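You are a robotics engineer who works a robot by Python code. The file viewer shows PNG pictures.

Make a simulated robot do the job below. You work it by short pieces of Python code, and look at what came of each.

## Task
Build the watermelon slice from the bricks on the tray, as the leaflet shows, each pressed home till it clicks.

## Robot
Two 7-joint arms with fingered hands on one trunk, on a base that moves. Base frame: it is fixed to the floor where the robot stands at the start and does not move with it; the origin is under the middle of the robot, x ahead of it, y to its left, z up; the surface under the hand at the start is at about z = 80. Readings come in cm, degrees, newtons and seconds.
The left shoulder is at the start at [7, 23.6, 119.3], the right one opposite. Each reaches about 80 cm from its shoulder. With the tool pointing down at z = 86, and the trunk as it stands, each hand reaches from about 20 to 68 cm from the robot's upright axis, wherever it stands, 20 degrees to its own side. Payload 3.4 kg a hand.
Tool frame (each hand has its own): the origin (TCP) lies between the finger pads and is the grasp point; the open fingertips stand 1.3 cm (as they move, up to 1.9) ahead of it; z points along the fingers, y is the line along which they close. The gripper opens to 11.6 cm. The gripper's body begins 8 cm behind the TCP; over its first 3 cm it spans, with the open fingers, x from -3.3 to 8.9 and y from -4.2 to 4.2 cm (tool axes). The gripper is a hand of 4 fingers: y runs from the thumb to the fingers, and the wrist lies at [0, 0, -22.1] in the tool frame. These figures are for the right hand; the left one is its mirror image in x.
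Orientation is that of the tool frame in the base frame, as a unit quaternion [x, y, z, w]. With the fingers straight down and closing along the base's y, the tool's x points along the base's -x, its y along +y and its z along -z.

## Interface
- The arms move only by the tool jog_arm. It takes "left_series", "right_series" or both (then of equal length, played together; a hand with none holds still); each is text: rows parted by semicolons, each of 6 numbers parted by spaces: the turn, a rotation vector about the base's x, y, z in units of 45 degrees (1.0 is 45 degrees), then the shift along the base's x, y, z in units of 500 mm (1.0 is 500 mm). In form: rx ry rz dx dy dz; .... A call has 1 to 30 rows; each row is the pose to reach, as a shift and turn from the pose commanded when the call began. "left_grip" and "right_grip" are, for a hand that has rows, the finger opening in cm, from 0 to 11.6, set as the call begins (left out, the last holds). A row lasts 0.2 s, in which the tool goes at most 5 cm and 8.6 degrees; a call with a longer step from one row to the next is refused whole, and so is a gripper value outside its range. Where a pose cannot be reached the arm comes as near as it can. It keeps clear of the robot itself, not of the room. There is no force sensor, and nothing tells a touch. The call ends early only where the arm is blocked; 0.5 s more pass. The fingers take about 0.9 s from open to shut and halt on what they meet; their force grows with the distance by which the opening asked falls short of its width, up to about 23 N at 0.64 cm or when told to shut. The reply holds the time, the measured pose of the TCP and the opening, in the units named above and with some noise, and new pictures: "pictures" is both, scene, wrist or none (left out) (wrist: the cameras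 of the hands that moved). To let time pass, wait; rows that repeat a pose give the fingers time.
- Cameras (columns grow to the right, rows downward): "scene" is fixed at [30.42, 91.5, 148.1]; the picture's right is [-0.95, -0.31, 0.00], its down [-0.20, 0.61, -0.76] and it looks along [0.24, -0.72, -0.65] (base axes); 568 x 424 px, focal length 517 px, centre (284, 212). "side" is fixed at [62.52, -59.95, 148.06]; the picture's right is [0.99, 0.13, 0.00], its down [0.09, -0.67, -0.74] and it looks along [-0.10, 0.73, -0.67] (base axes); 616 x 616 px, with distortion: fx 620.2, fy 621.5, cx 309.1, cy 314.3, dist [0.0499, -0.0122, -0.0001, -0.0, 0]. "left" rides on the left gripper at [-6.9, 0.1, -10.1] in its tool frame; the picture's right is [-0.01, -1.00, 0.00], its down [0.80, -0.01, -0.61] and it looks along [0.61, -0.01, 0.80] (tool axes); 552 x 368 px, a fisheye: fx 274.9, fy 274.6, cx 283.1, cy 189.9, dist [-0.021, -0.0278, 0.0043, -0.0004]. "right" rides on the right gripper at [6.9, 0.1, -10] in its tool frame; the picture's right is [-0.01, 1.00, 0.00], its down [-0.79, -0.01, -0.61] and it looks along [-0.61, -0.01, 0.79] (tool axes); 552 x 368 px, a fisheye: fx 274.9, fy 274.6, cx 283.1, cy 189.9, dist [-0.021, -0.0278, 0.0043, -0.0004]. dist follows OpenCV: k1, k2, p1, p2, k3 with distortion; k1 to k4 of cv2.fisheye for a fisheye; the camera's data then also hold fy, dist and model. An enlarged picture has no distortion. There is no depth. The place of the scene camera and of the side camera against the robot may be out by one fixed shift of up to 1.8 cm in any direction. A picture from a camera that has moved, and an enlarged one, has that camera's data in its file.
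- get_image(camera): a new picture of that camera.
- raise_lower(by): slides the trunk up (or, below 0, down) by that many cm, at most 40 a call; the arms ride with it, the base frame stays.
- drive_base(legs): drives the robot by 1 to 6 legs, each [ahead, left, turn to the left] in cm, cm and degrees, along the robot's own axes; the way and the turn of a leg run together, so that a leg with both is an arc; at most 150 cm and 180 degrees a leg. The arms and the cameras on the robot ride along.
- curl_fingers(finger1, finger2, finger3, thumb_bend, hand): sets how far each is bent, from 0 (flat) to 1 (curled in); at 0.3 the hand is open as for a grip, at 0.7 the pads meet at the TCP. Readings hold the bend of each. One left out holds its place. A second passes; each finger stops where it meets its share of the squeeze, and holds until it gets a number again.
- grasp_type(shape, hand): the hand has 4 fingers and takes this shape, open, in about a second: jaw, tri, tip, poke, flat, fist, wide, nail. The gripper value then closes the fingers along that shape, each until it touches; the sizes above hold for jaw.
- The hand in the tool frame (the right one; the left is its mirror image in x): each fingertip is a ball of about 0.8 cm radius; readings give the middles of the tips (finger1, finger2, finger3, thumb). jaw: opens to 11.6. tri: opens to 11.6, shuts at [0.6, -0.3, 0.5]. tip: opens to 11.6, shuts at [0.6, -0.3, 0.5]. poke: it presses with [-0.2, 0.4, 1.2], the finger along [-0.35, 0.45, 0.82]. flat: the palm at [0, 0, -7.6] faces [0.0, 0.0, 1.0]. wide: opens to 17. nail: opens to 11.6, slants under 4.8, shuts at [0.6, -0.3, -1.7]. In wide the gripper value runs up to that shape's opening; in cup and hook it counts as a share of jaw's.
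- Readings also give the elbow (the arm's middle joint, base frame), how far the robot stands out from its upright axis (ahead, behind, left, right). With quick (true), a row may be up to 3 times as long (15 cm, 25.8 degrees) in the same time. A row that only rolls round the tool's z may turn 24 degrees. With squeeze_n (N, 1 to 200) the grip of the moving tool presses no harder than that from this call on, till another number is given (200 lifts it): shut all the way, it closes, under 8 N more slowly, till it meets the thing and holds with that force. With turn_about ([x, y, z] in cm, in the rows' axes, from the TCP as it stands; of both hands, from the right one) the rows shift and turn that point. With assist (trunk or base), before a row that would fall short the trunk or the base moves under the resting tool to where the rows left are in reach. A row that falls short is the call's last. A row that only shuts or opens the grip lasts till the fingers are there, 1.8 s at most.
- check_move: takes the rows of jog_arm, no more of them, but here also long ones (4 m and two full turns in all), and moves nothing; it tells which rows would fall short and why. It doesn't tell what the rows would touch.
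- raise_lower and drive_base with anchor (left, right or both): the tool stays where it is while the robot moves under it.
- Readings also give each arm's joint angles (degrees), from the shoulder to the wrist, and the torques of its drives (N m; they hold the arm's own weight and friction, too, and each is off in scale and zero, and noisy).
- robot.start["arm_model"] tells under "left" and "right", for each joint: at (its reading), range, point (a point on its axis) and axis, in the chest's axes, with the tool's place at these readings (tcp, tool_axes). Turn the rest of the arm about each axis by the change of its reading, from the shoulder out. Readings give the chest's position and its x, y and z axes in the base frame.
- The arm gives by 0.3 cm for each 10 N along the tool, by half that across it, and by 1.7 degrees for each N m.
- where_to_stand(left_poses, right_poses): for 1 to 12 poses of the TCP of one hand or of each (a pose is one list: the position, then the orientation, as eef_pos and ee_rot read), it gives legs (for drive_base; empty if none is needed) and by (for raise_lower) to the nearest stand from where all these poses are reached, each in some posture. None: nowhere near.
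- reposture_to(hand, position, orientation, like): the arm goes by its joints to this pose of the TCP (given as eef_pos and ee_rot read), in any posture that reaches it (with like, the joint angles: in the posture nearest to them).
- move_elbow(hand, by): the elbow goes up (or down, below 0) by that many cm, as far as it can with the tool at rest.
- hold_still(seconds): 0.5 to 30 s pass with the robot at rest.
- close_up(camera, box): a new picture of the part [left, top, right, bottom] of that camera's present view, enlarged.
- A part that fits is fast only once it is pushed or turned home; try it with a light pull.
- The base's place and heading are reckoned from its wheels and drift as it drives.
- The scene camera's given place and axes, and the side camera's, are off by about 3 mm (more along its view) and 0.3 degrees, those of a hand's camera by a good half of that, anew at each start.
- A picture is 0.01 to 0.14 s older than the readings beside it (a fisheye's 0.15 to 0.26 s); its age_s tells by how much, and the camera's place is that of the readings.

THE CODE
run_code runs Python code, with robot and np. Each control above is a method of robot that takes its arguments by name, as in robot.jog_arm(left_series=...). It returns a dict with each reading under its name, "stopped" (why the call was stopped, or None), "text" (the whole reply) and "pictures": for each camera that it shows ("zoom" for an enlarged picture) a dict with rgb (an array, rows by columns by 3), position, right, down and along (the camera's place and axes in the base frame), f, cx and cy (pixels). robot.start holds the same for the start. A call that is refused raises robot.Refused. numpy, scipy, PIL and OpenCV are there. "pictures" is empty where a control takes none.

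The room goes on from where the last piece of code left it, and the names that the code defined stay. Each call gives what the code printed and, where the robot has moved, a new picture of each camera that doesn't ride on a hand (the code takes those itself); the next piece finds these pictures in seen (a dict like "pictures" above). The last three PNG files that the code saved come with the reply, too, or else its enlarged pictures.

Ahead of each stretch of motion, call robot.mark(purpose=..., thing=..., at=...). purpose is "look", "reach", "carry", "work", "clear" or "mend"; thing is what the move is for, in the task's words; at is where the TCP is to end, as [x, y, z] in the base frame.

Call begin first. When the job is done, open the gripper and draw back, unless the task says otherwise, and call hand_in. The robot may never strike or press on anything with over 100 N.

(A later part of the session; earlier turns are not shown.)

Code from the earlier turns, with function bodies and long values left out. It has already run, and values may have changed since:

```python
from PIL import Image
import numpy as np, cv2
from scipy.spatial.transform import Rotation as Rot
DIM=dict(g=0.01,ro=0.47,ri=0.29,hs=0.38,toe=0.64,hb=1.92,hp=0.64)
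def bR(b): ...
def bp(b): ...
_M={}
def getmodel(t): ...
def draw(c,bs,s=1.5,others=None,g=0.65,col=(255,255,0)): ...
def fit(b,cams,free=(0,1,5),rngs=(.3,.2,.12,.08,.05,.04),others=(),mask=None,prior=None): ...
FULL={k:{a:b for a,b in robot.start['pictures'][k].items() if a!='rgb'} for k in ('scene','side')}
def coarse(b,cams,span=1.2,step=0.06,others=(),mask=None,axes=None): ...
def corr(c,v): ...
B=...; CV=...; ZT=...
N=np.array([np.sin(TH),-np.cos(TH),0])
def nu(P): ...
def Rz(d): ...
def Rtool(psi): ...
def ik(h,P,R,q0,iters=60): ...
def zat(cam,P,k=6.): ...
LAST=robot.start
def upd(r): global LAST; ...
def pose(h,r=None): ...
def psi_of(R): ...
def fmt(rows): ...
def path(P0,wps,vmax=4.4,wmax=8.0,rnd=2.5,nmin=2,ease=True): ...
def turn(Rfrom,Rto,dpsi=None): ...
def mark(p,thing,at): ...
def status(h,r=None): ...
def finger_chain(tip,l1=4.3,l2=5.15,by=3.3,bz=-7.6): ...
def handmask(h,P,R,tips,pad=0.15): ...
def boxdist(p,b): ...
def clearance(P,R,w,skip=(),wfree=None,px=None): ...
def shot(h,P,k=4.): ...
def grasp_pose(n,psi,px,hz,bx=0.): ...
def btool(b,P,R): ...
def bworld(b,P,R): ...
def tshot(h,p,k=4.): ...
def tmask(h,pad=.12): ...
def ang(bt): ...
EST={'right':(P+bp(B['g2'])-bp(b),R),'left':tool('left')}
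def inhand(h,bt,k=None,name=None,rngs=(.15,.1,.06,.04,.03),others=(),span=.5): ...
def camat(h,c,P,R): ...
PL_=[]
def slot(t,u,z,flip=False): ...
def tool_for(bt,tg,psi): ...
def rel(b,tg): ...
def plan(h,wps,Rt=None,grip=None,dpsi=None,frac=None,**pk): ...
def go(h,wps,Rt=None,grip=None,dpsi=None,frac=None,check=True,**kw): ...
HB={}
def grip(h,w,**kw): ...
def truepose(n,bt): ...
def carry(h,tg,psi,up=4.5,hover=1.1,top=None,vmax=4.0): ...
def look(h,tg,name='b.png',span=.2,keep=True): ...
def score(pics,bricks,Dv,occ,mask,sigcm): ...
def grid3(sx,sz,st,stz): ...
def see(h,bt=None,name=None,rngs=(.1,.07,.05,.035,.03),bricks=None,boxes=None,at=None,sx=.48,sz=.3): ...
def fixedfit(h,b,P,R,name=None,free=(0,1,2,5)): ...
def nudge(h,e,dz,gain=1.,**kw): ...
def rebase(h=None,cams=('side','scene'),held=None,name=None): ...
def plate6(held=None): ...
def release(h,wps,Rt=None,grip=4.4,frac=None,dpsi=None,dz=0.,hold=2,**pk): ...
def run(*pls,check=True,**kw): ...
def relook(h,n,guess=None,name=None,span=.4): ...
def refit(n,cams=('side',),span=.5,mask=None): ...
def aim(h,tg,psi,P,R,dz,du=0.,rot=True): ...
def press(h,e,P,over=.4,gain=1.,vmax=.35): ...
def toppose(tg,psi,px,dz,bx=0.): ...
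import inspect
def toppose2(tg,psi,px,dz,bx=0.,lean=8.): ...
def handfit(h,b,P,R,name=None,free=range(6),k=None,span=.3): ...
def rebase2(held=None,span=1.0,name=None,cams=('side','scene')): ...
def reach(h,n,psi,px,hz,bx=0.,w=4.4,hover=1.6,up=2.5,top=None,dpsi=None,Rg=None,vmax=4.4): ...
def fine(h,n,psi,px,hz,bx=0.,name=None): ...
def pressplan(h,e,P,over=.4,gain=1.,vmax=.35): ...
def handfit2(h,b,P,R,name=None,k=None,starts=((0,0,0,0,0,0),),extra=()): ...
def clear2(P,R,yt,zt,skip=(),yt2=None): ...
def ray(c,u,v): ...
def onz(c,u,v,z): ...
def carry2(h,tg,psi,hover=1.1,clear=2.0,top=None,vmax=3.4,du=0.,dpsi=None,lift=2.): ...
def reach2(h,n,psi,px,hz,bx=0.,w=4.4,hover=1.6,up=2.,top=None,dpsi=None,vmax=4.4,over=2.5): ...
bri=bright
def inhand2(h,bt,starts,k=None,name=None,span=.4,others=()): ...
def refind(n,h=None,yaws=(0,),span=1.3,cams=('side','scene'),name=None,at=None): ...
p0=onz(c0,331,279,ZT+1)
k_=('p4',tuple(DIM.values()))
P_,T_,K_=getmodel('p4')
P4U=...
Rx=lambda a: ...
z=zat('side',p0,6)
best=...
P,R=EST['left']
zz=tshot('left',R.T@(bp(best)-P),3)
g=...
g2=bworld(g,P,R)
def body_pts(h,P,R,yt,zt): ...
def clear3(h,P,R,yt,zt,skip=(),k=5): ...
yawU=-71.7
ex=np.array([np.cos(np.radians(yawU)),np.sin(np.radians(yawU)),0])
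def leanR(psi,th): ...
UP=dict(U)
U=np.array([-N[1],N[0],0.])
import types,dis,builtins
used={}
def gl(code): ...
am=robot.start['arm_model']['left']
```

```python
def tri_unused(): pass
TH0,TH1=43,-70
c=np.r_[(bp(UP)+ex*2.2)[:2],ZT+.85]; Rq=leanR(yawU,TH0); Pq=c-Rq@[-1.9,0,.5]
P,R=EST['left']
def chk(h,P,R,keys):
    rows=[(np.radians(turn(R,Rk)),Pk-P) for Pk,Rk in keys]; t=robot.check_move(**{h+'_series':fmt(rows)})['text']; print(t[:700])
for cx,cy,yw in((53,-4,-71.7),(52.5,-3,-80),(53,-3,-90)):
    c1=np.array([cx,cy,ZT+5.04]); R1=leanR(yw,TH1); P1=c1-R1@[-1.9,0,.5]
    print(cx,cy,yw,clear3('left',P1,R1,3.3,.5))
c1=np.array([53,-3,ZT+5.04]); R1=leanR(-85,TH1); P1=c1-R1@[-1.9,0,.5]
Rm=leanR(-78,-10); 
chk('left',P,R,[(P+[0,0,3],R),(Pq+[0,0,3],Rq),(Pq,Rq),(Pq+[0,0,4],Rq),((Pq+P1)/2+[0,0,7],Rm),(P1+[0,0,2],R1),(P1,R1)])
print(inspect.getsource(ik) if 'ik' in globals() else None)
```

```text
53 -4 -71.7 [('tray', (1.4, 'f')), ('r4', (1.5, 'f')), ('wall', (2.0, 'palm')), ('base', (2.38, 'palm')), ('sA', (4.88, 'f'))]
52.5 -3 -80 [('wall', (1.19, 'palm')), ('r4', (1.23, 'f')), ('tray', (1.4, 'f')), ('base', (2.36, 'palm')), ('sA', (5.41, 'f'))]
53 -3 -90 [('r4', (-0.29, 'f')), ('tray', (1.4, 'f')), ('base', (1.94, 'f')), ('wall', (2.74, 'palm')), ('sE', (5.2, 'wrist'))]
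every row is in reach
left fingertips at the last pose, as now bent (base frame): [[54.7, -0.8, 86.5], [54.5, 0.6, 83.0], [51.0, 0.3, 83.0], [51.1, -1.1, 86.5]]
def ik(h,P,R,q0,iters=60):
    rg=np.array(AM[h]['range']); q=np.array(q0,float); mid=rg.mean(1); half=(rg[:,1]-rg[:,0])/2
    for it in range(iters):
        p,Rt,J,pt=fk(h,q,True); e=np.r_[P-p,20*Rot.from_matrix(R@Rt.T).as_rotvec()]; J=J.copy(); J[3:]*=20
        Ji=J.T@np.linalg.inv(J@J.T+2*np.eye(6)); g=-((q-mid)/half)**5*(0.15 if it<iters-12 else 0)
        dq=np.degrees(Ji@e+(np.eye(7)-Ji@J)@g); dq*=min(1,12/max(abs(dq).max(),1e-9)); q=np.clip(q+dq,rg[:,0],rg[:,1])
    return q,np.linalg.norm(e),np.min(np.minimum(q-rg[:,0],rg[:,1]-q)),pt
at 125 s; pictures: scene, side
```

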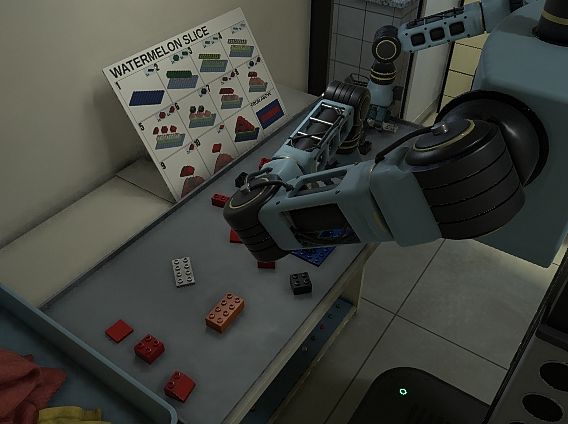

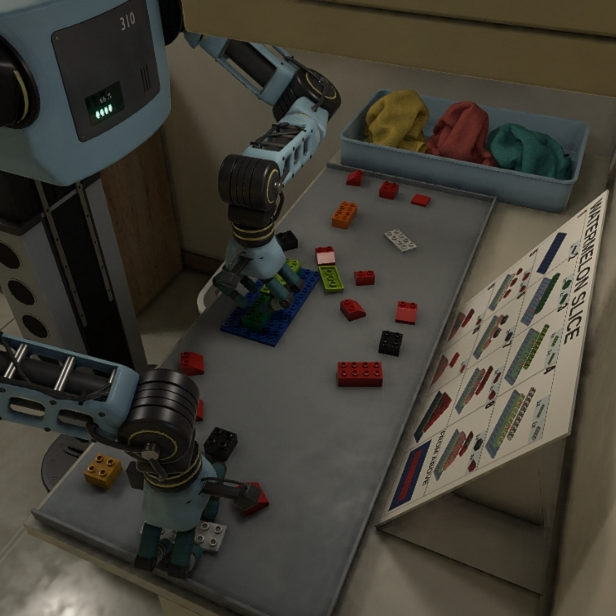

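```python
mark('mend','lime 2x4 plate',Pq)
upd(robot.grasp_type(shape='jaw',hand='left'))
P,R=EST['left']
go('left',[P+[0,0,3.6],Pq+[0,0,4.2],Pq+[0,0,1.9]],Rq,grip=3.9,frac=[.05,1,1],squeeze_n=200); status('left')
P,R=see('left',None,boxes=([330,40,506,216],[330,150,506,326]),name='a.png') if False else (pose('left')[0]-[.17,-.1,0],pose('left')[1])
bt=inhand2('left',btool(UP,P,R),[(0,0,0),(0,0,.3),(0,0,-.3)],name='b.png',span=.5,k=2.6); HB['left']=bt
Rt_=bR(UP)@bR(bt).T; Pt_=bp(UP)-Rt_@bp(bt); print(Pt_-EST['left'][0],turn(EST['left'][1],Rt_))
```

```text
left 10 rows t=128.8 read-est [ 0.02 -0.02 -0.3 ] [ 0.5   0.27 -0.13] w 3.82
left t 128.8 P [56.38 21.61 85.07] psi -71.92 tilt [41.37 13.64] w 3.82 q [78.1, -7.5, -110.4, 48.7, 94.8, -111.4, 91.9] 
   tq [13.08, -0.99, 4.27, -0.28, 0.0, -0.5, 0.02] tips [[-1.86, 2.76, 0.49], [1.91, 2.83, 0.52], [1.91, -2.67, 0.4], [-1.93, -2.7, 0.49]]
 held [-1.537  0.142  3.018] [ -2.35 136.6    6.42] [(307, 324)]
  tips on brick [[1.97, -2.45, -1.86], [-0.79, -2.29, -4.41], [-0.72, 3.19, -3.99], [2.01, 2.98, -1.3]]
[-0.202  0.147 -0.038] [ 0.242  0.158 -0.484]
at 129 s; pictures: scene, side, b.png
```

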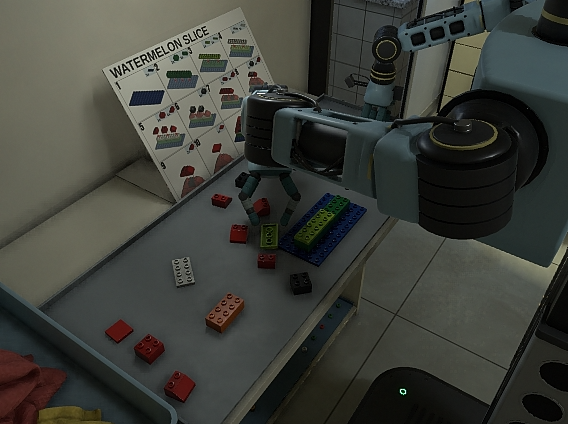

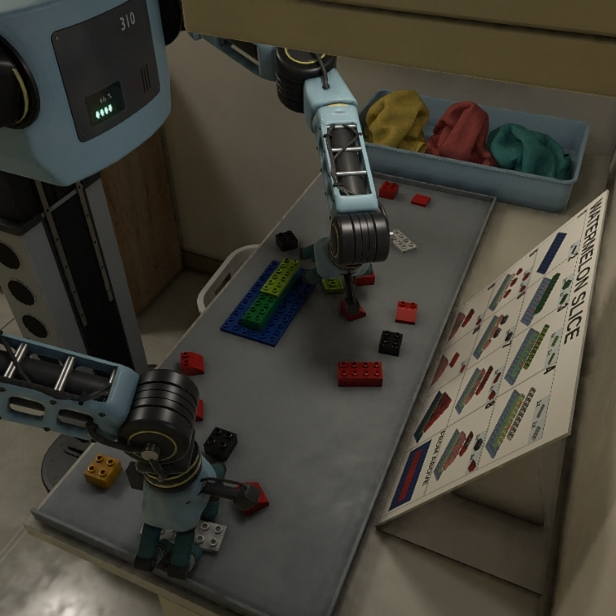

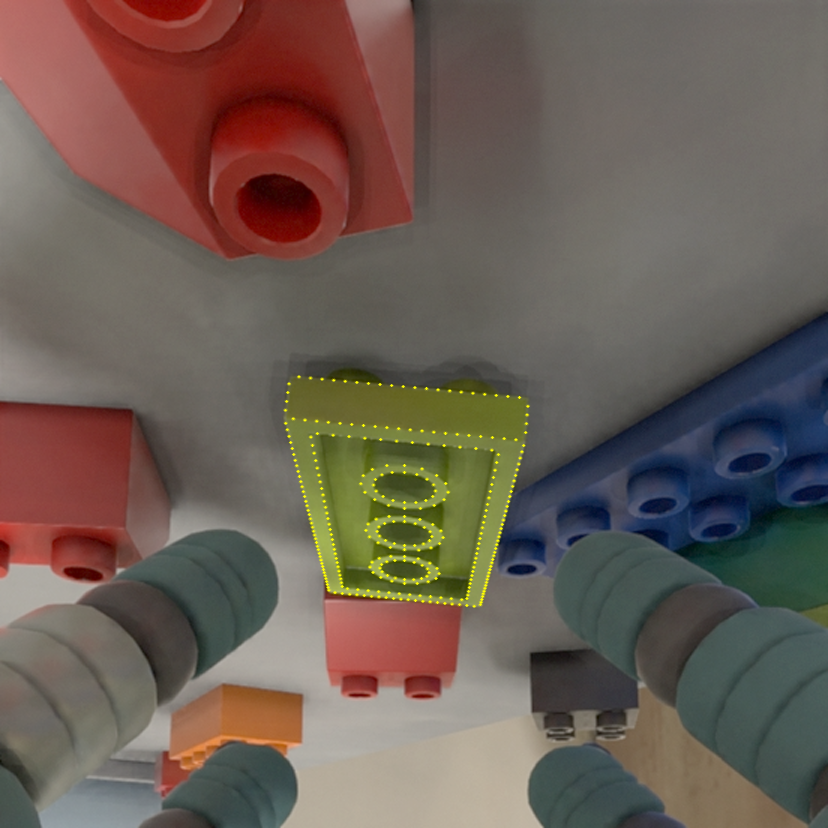

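```python
EST['left']=(Pt_,EST['left'][1])
c=bp(UP)+bR(UP)@[2.2,0,.3]; c[2]=ZT+.78; Pq=c-Rq@[-1.9,0,.5]
go('left',[Pq],Rq,vmax=.8); status('left')
HB['left']=inhand2('left',btool(UP,*EST['left']),[(0,0,0)],name='b.png',span=.3,k=2.6)
```

```text
left 4 rows t=130.2 read-est [ 0.2  -0.38 -0.08] [0.25 0.21 0.13] w 3.9
left t 130.2 P [56.52 21.23 83.32] psi -71.69 tilt [41.06 13.76] w 3.9 q [75.3, -10.7, -111.3, 41.8, 93.1, -110.1, 88.9] 
   tq [9.01, -0.59, 2.47, -0.18, -0.07, 0.56, -0.04] tips [[-1.89, 2.76, 0.45], [1.91, 2.83, 0.52], [1.91, -2.67, 0.4], [-1.85, -2.75, 0.49]]
 held [0.05  0.118 1.856] [ -2.55 136.73   6.49] [(308, 324)]
  tips on brick [[2.38, -2.66, 0.05], [-0.44, -2.49, -2.49], [-0.36, 3.0, -2.06], [2.32, 2.83, 0.57]]
at 130 s; pictures: scene, side, b.png
```

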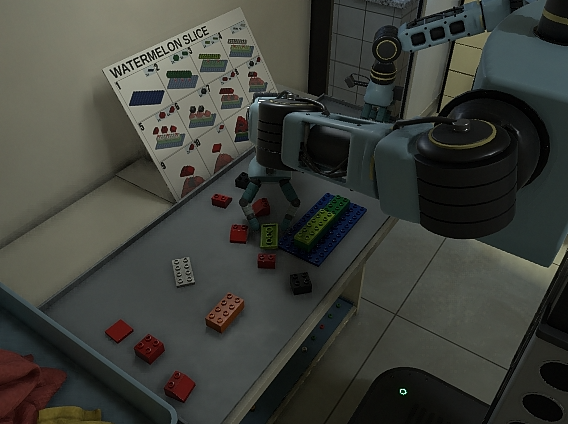

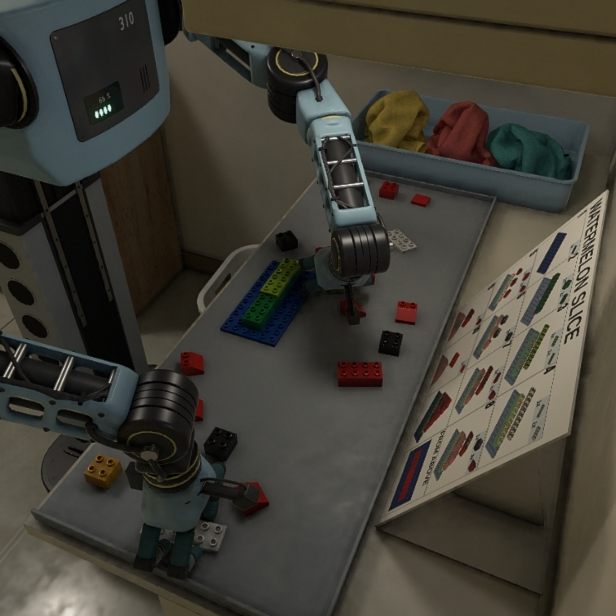

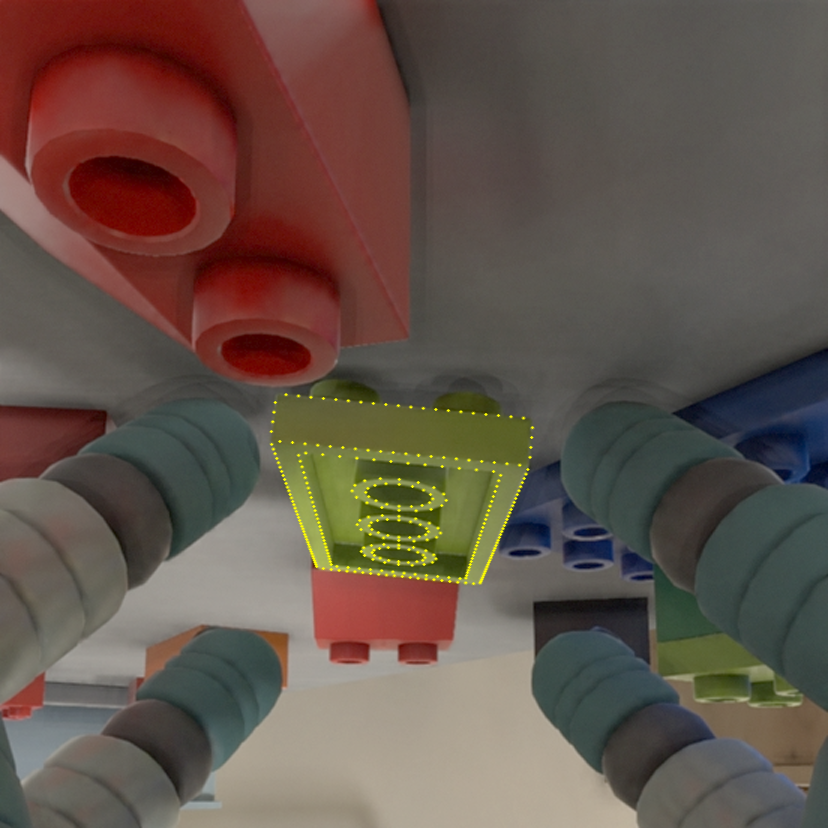

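```python
grip('left',1.9,squeeze_n=200); status('left')
HB['left']=inhand2('left',HB['left'],[(0,0,0),(0,0,0,0,0,-4)],name='b.png',span=.3,k=2.6)
```

```text
left grip 1.9 -> 2.41 t 131.0 [[-1.88, 1.98, 0.35], [1.96, 1.85, 0.42], [1.89, -1.87, 0.42], [-1.83, -1.94, 0.4]]
left t 131.0 P [56.52 21.22 83.33] psi -71.74 tilt [40.92 13.55] w 2.41 q [75.3, -10.6, -111.2, 42.1, 93.0, -110.0, 89.0] 
   tq [9.03, -0.49, 2.43, -0.2, -0.12, 0.63, -0.04] tips [[-1.88, 1.98, 0.35], [1.96, 1.85, 0.42], [1.89, -1.87, 0.42], [-1.83, -1.94, 0.4]]
 held [ 0.082 -0.025  1.826] [ -2.1  139.43   0.52] [(254, 265)]
  tips on brick [[2.4, -2.07, 0.12], [-0.56, -1.82, -2.32], [-0.41, 1.89, -2.21], [2.43, 1.85, 0.19]]
at 131 s; pictures: scene, side, b.png
```

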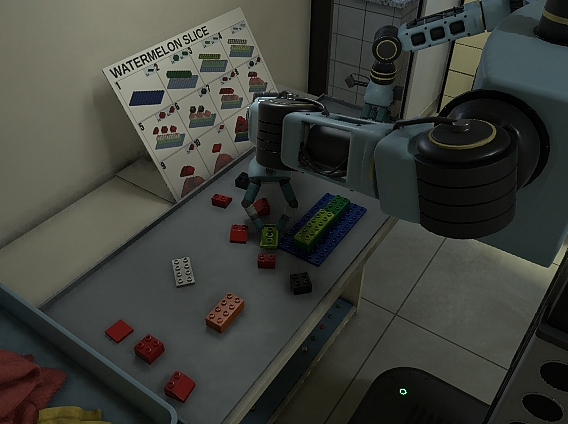

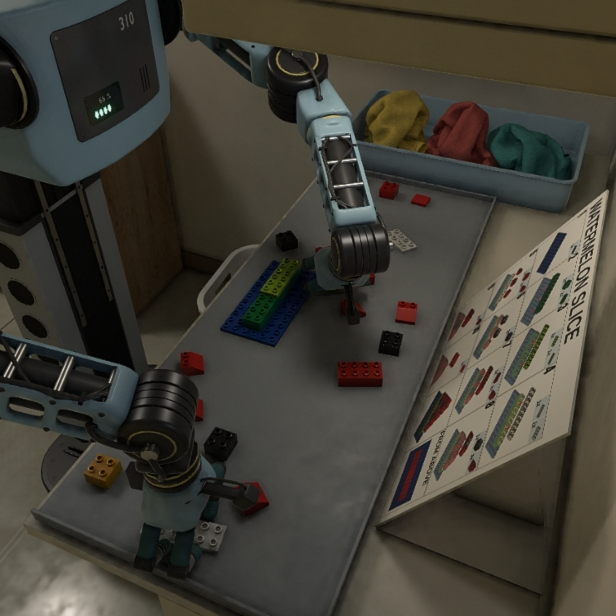

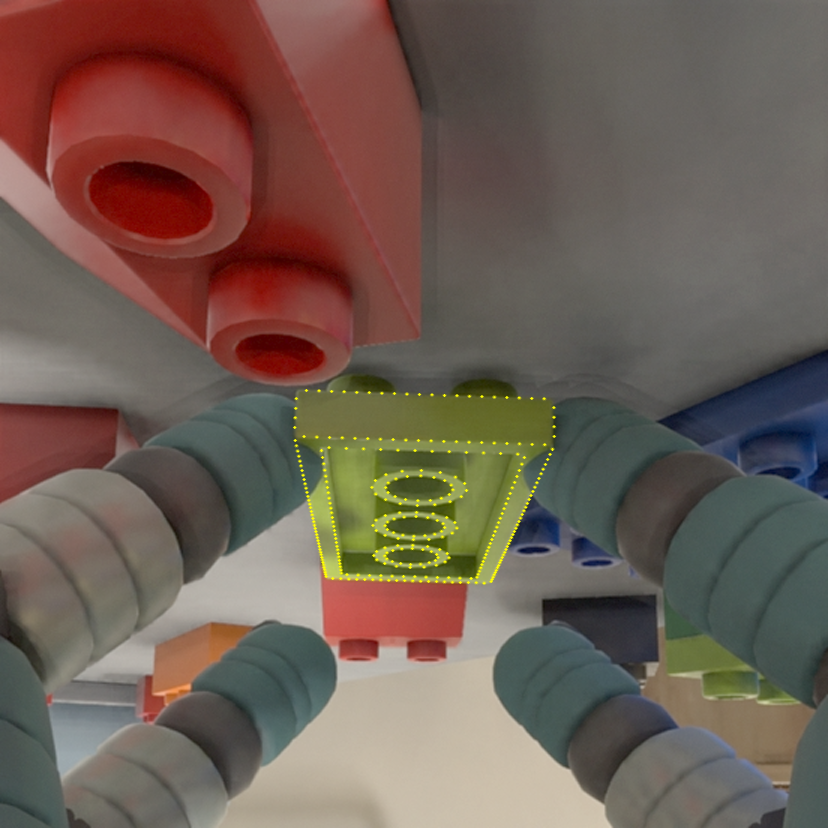

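```python
Pl=EST['left'][0]+[0,0,2.]+ex*.4; mark('mend','lime 2x4 plate',Pl)
go('left',[Pl],vmax=.8); status('left')
HB['left']=inhand2('left',HB['left'],[(0,0,0),(0,0,.3),(.3,0,.5,0,-10,0),(.3,0,.5,0,10,0)],name='b.png',span=.3,k=2.6)
P,R=pose('left'); bri(zat('scene',P,8)).save('a.png')
```

```text
left 4 rows t=133.2 read-est [ 0.29 -0.01 -0.28] [ 0.37  0.1  -0.17] w 1.83
left t 133.2 P [56.74 21.22 85.12] psi -71.85 tilt [41.24 13.48] w 1.83 q [77.4, -9.3, -109.8, 45.2, 93.5, -111.9, 90.2] 
   tq [13.0, -1.33, 4.06, -0.52, 0.05, -0.61, -0.04] tips [[-1.87, 1.72, 0.54], [1.9, 1.63, 0.4], [1.86, -1.66, 0.5], [-1.94, -1.7, 0.36]]
 held [0.369 0.192 3.   ] [ -0.09 150.84  -0.77] [(77, 251)]
  tips on brick [[3.15, -1.55, -1.04], [-0.08, -1.47, -3.0], [-0.08, 1.83, -2.93], [3.31, 1.87, -1.2]]
at 133 s; pictures: scene, side, b.png, a.png
```

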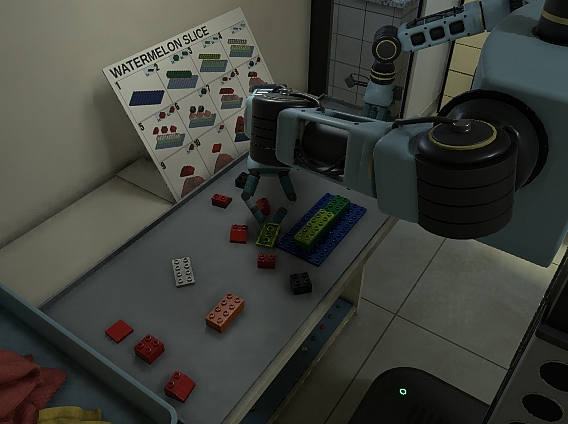

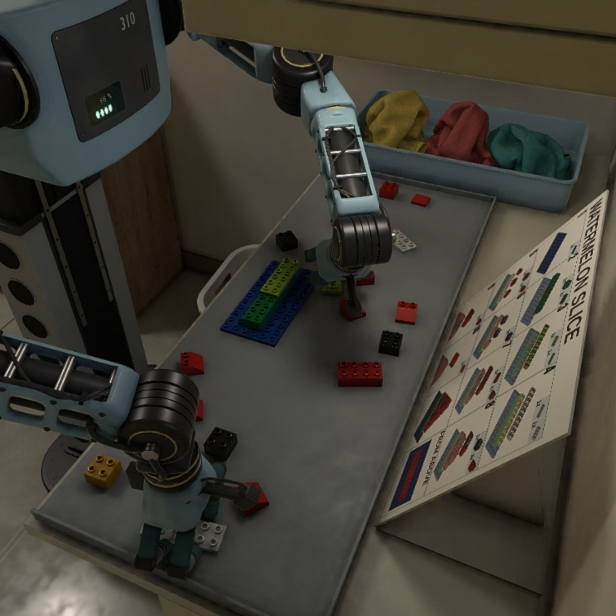

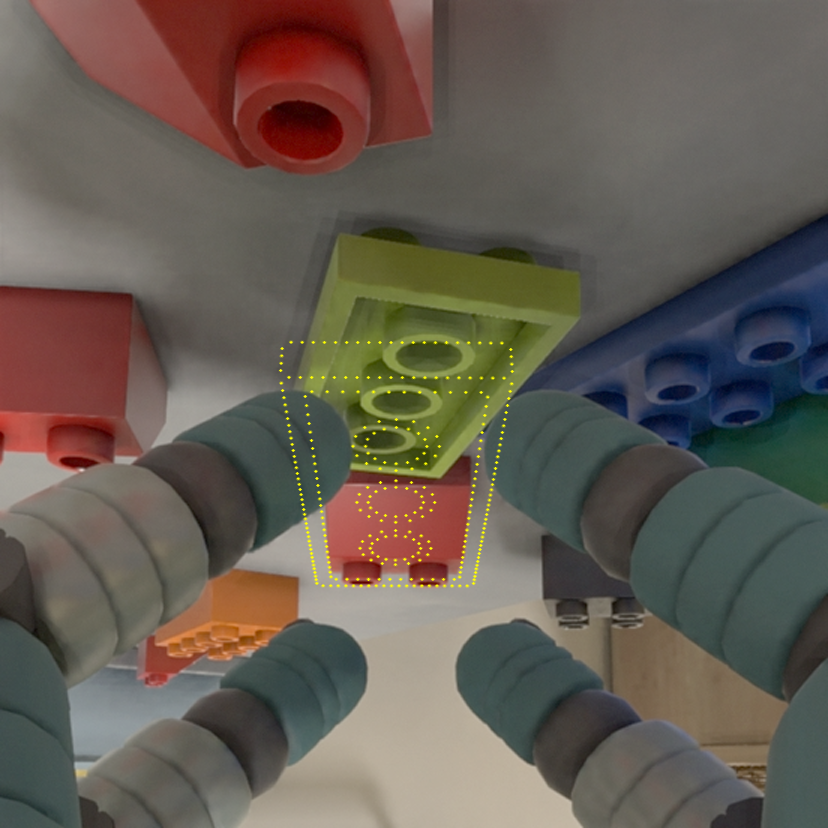

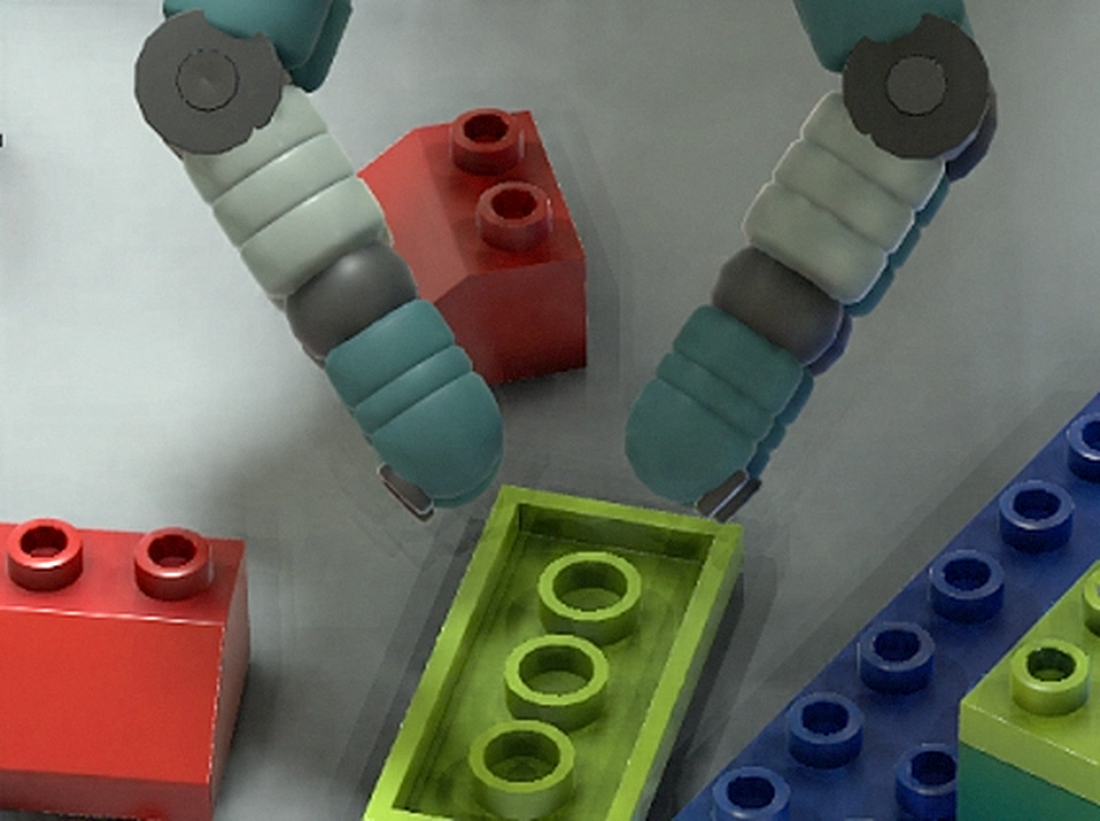

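```python
rebase()
def findU(b0,yaws,span=1.2,name=None,cams=('side','scene')):
    ms=[handmask(a,*pose(a),LAST[a+'_fingertips'],.35) for a in('left','right')]; m=lambda Pw,o: ms[0](Pw,o)|ms[1](Pw,o)
    zs_=[zat(c_,bp(b0)) for c_ in cams]; res=[]
    for yw in yaws:
        b=dict(t='p4',x=b0['x'],y=b0['y'],z=ZT+1.023,yaw=yw,R=Rz(yw)@Rx(180))
        res.append(fit(coarse(b,zs_,span=span,step=.08,mask=m),zs_,free=(0,1,5),rngs=(.2,.15,.1,.06,.04),mask=m,others=[B['base']]))
    b=max(res,key=lambda g:sum(q[0] for q in g['q'])); print(bp(b),b['yaw'],b['q'])
    if name: Image.fromarray(draw(zs_[-1],[b],1.8)).save(name)
    return b
UP=findU(UP,(-95,-90,-85,-80),name='a.png')
for n in('sG','sF','sE'): refind(n,cams=('scene',),span=.5)
yawU=UP['yaw']; exU=bR(UP)[:,0]
for bx in(0,.5,1.):
    c=bp(UP)+exU*bx; c[2]=ZT+1.023+.5-1.8; print(bx,clear3('left',c,Rtool(yawU),2.5,-1.68))
```

```text
plate moved [0.005 0.004 0.   ] 0.01 [(1259, 1310), (1463, 1527)]
[56.269 22.431 81.981] -85.53192675032862 [(89, 89), (343, 345)]
sG moved [-0.01  0.01  0.  ] -0.1 [(200, 215)]
sF moved [-0.    0.03  0.  ] 0.1 [(202, 204)]
sE moved [-0.    0.01  0.  ] 0.0 [(130, 133)]
0 [('wall', (-0.66, 'f')), ('sF', (-0.57, 'f')), ('base', (-0.42, 'f')), ('sG', (1.77, 'f')), ('tray', (2.12, 'f'))]
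0.5 [('wall', (-0.77, 'f')), ('sF', (-0.5, 'f')), ('base', (-0.42, 'f')), ('sE', (2.1, 'f')), ('tray', (2.12, 'f'))]
1.0 [('wall', (-0.75, 'f')), ('sF', (-0.43, 'f')), ('base', (-0.42, 'f')), ('sE', (1.62, 'f')), ('tray', (2.12, 'f'))]
at 133 s; pictures: a.png
```

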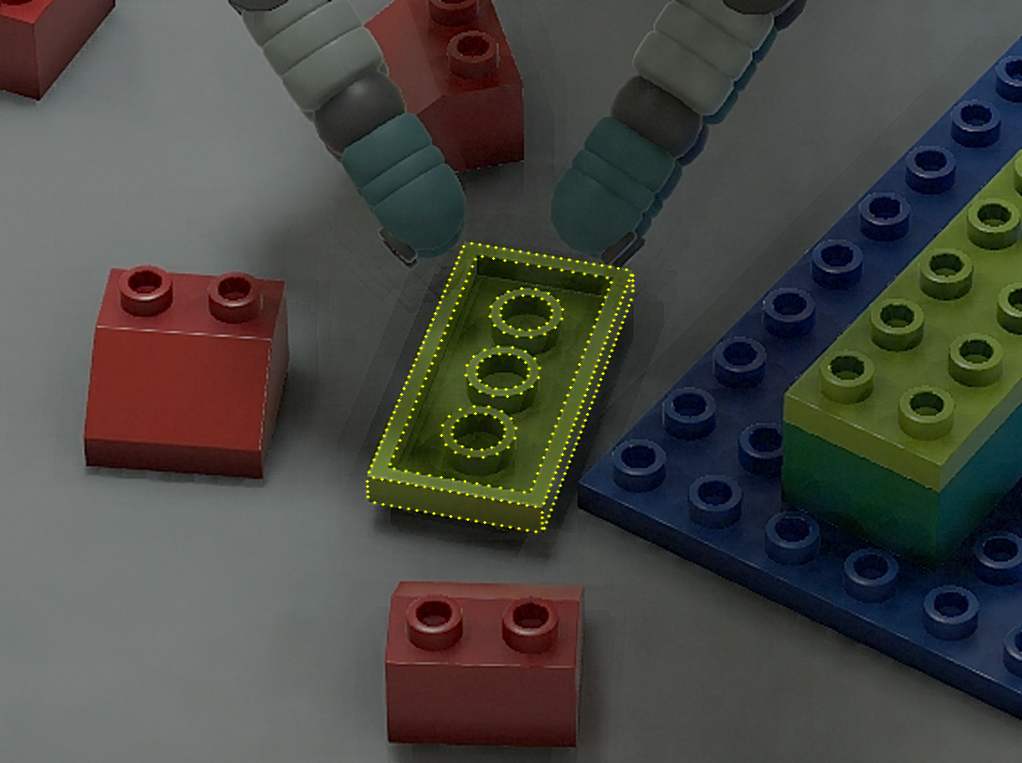

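```python
def flip_pose(F,yw,th,bx=0.,hb=.52):
    """tool pose with the upside-down plate raised by th about its -x end's foot at F; also the plate"""
    Rp=Rz(yw)@Rot.from_rotvec([0,-np.radians(th),0]).as_matrix()@Rx(180)
    low=min((Rp@np.array(q_))[2] for q_ in([-3.171,0,0],[-3.171,0,.603],[-2.857,0,1.023]))
    o=np.r_[F[:2],0]-np.r_[(Rp@[-3.171,0,.603])[:2],0]+[0,0,ZT-low]
    Rt=Rz(yw)@Rot.from_rotvec([0,-np.radians(th),0]).as_matrix()@Rz(-yw)@Rtool(yw)
    return o+Rp@[bx,0,-hb]-Rt@[0,0,-1.8],Rt,dict(t='p4',x=o[0],y=o[1],z=o[2],R=Rp,yaw=yw)
for F,yw in(((51,-1.5),-90),((51,-1.5),-98),((51.2,-2.5),-95),((50.5,-1.5),-100)):
    for th in(0,72):
        P1,R1,pb=flip_pose(np.array(F),yw,th,bx=.5); print(F,yw,th,clear3('left',P1,R1,3.3 if th else 2.5,-1.4,k=4))
yawU=UP['yaw']; Rq=Rtool(yawU); Pq=np.r_[bp(UP)[:2],ZT+1.55+.5]
P,R=EST['left']; mark('mend','lime 2x4 plate',Pq)
go('left',[(P+Pq)/2+[0,0,2.2],Pq+[0,0,1.6]],Rq,grip=0,frac=[.5,1],rnd=1.); status('left')
HB['left']=inhand2('left',btool(UP,pose('left')[0]-[.17,-.1,0],Rq),[(0,0,0),(0,0,.3)],name='b.png',span=.5,k=2.6)
```

```text
(51, -1.5) -90 0 [('tray', (1.94, 'f')), ('r4', (2.66, 'f')), ('sB', (2.66, 'f')), ('k1', (3.69, 'f'))]
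(51, -1.5) -90 72 [('r4', (0.33, 'f')), ('wall', (1.45, 'palm')), ('tray', (1.64, 'f')), ('base', (1.88, 'palm'))]
(51, -1.5) -98 0 [('tray', (1.94, 'f')), ('sB', (2.29, 'f')), ('r4', (3.42, 'f')), ('sA', (4.02, 'f'))]
(51, -1.5) -98 72 [('r4', (0.07, 'f')), ('tray', (1.64, 'f')), ('base', (1.88, 'palm')), ('wall', (2.09, 'palm'))]
(51.2, -2.5) -95 0 [('tray', (1.94, 'f')), ('sB', (2.37, 'f')), ('k1', (3.23, 'f')), ('r4', (3.78, 'f'))]
(51.2, -2.5) -95 72 [('r4', (0.1, 'f')), ('tray', (1.64, 'f')), ('base', (1.89, 'palm')), ('wall', (2.52, 'palm'))]
(50.5, -1.5) -100 0 [('sB', (1.86, 'f')), ('tray', (1.94, 'f')), ('sA', (3.51, 'f')), ('r4', (3.9, 'f'))]
(50.5, -1.5) -100 72 [('r4', (0.44, 'f')), ('tray', (1.64, 'f')), ('base', (1.88, 'palm')), ('wall', (1.9, 'palm'))]
left 7 rows t=135.2 read-est [ 0.3  -0.11 -0.19] [-0.07 -0.25 -0.01] w 0.0
left t 135.2 P [56.57 22.32 84.42] psi -85.54 tilt [-0.07 -0.25] w 0.0 q [82.2, 31.6, -103.4, 104.0, 78.8, -74.6, 95.2] 
   tq [10.9, 0.41, 6.28, 1.13, 0.06, 0.06, -0.05] tips [[-1.88, 0.48, 0.46], [1.9, 0.53, 0.45], [1.95, -0.53, 0.5], [-1.89, -0.49, 0.4]]
 held [ 0.068 -0.083  2.541] [-127.37  127.06    0.03] [(149, 159)]
  tips on brick [[1.95, -0.56, -2.08], [-1.83, -0.61, -2.09], [-1.88, 0.45, -2.04], [1.96, 0.41, -2.14]]
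at 135 s; pictures: scene, side, b.png
```

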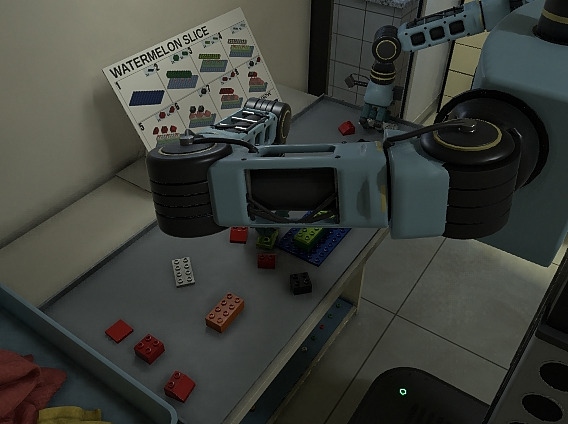

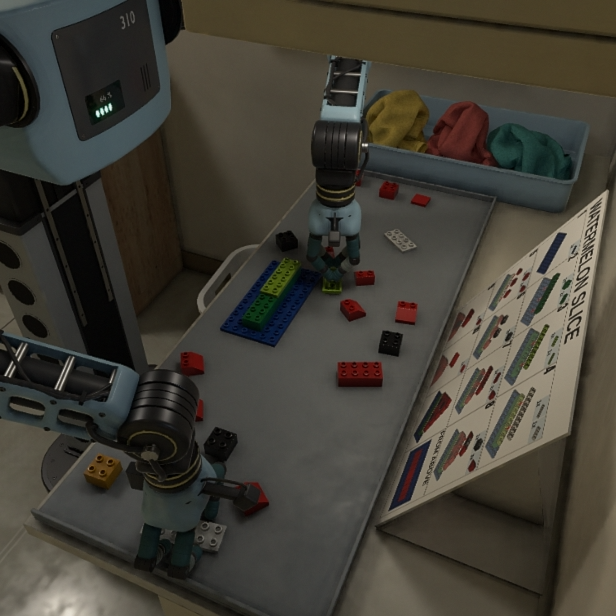

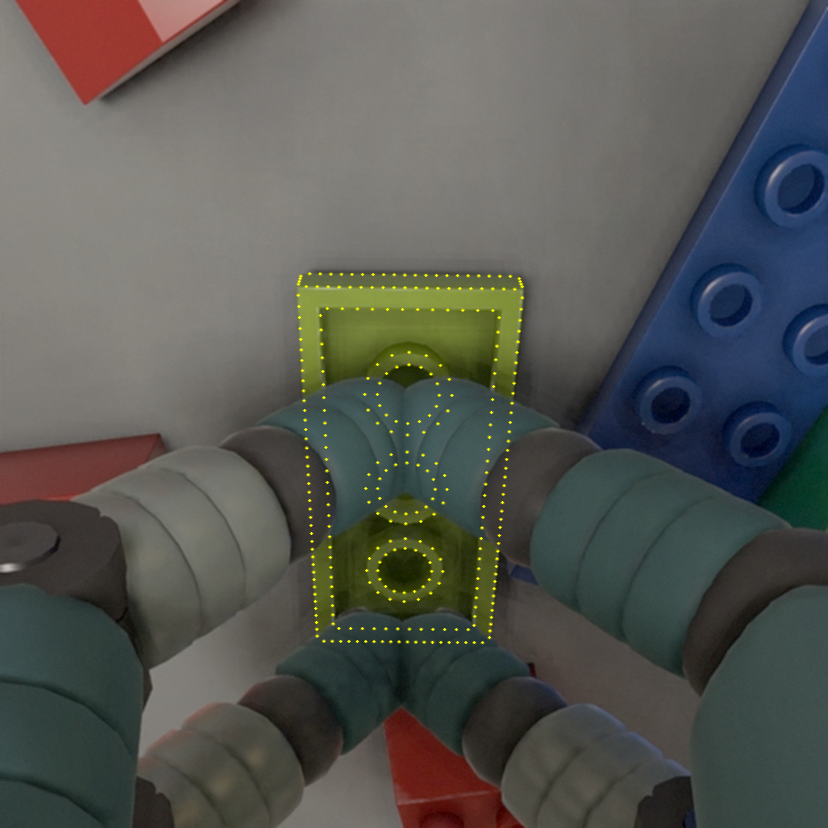

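```python
Rt_=bR(UP)@bR(HB['left']).T; Pt_=bp(UP)-Rt_@bp(HB['left']); print(Pt_-EST['left'][0]); EST['left']=(Pt_,EST['left'][1])
Rb=bR(B['base']); bs=bp(B['base']); zq=ZT+1.023+.42+.5
def pl_(u,off): return np.r_[(bs+Rb@[u,-off,0])[:2],zq]
u0=(Rb.T@(bp(UP)-bs)); print(u0)
wps=[np.r_[bp(UP)[:2],zq],pl_(u0[0]-1.2,7.8),pl_(u0[0]-4,7.8),pl_(-6,7.8),np.array([50.3,-5.2,zq]),np.array([50.3,-5.2,zq+1.8])]
Re=Rtool(-95)
mark('mend','lime 2x4 plate',wps[-2])
p_=plan('left',wps[:-1],Re,frac=[0,.9,1.5,1.5,1],vmax=2.2,rnd=.5); 
rows=[(np.zeros(3),(wps[0]-Pt_)*f_) for f_ in(.5,.85,1)]+[(w_,d_+wps[0]-Pt_) for w_,d_ in path(wps[0],p_['K'][1:],vmax=2.2,wmax=4,rnd=.6)]
rows+=[(rows[-1][0],wps[-2]-Pt_+[0,0,z_]) for z_ in(.5,1.3,1.8)]
print(len(rows),robot.check_move(left_series=fmt(rows))['text'][:60])
r=upd(robot.jog_arm(left_series=fmt(rows))); EST['left']=(wps[-1],Re); status('left'); print(pose('left')[0]-wps[-1])
Image.fromarray(robot.get_image(camera='left')['pictures']['left']['rgb']).resize((1104,736)).save('a.png')
```

```text
[ 0.085 -0.063 -0.086]
[ 8.354 -7.22   1.023]
22 left hand would fall short: row 17, 18, 19, 20, 21, 22 (row 
left t 139.2 P [51.27 -1.21 82.7 ] psi -96.65 tilt [ 0.16 -0.01] w 0.0 q [74.3, -21.7, -99.3, 45.8, 81.7, -77.5, 79.0] 
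   tq [11.68, -2.34, 4.26, 0.94, -0.02, 0.1, 0.03] tips [[-1.88, 0.65, 0.6], [1.9, 0.77, 0.52], [1.91, 0.3, -0.01], [-1.83, 0.15, 0.01]]
[ 0.97   3.99  -2.001]
at 139 s; pictures: scene, side, a.png
```

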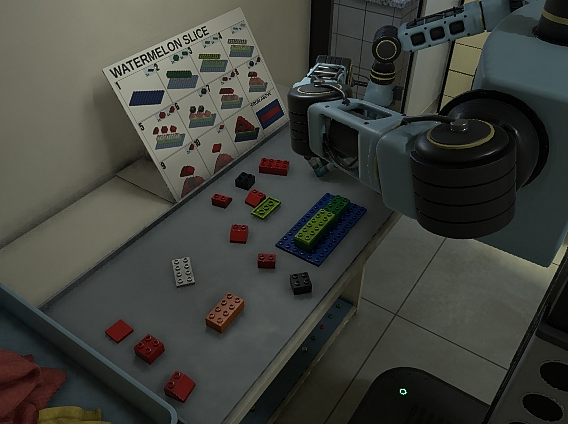

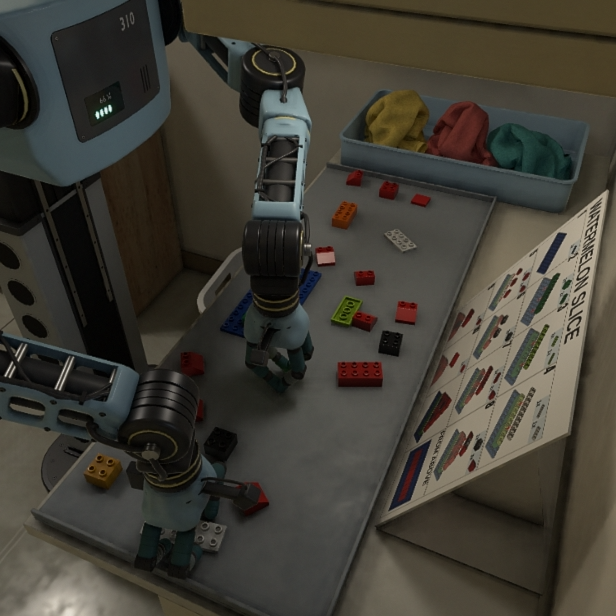

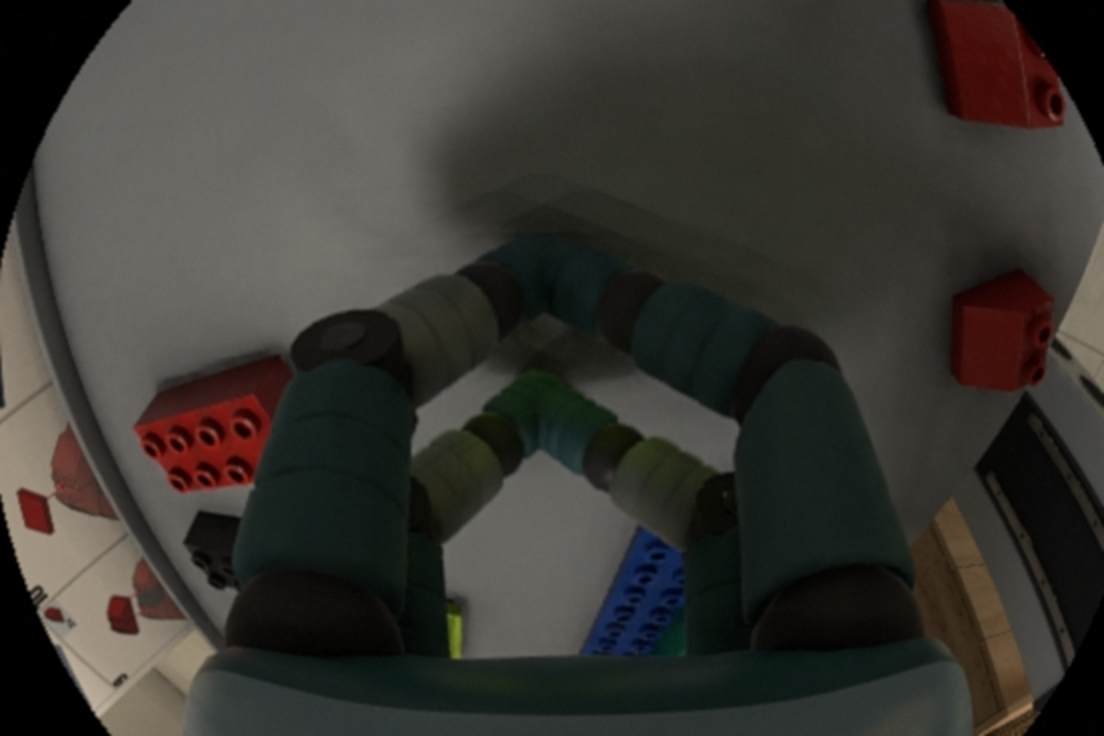

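```python
print(LAST['text'][:1500])
EST['left']=(pose('left')[0]-[.17,-.1,0],Rtool(psi_of(pose('left')[1])))
c0=corr(FULL['side'],CV['side']); p0=onz(c0,347,310,ZT+1); print(p0)
bri(zat('side',p0,6)).save('a.png'); bri(zat('scene',p0,6)).save('b.png')
rebase()
```

```text
time_s: 139.2
left_eef_pos: [51.27, -1.21, 82.7]
left_ee_rot: [0.747, 0.665, 0.001, -0.001]
left_gripper_width: 0.0
left_shape: jaw
left_bend: [0.71, 0.7, 0.76, 0.76]
left_fingertips: [[-1.88, 0.65, 0.6], [1.9, 0.77, 0.52], [1.91, 0.3, -0.01], [-1.83, 0.15, 0.01]]
left_joint angles: [74.3, -21.7, -99.3, 45.8, 81.7, -77.5, 79.0]
left_joint torques: [11.68, -2.34, 4.26, 0.94, -0.02, 0.1, 0.03]
left_elbow: [46.08, 28.48, 112.11]
left hand out of reach, approached as far as the arm can: row 17 (row 17: the arm would meet the robot's body; short by 1.6 cm and 1.0 degrees)
right_eef_pos: [44.68, -25.61, 80.19]
right_ee_rot: [0.999, -0.05, 0.001, 0.0]
right_gripper_width: 3.64
right_shape: nail
right_bend: [0.61, 0.61, 0.61, 0.48]
right_fingertips: [[1.81, 2.6, -1.75], [-1.84, 2.57, -1.66], [-1.85, -2.67, -1.59], [1.85, -2.51, -1.68]]
right_joint angles: [65.7, 73.1, -89.9, 93.7, 80.7, -67.2, 102.2]
right_joint torques: [5.33, 3.34, 2.96, 0.63, -0.09, 0.32, 0.09]
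right_elbow: [16.38, -25.46, 114.41]
left joints allow a turn about the tool's z of: [250.0, -90.0]
trunk travel left (down, up): [-69.7, 24.3]
robot x, y, heading: [13.43, 26.19, -15.9]
stands out: [53.5, 26.3, 30.2, 55.1]
chest position: [13.91, 25.81, 118.96]
chest axes: [[0.961, -0.2764, -0.0027], [0.2764, 0.961, 0.0019], [0.0021, -0.0026, 1.0]]
[59.456 14.817 81.958]
 plate moved [-0.004  0.014  0.   ] 0.05 [(298, 310), (1449, 1527)]
at 139 s; pictures: a.png, b.png
```

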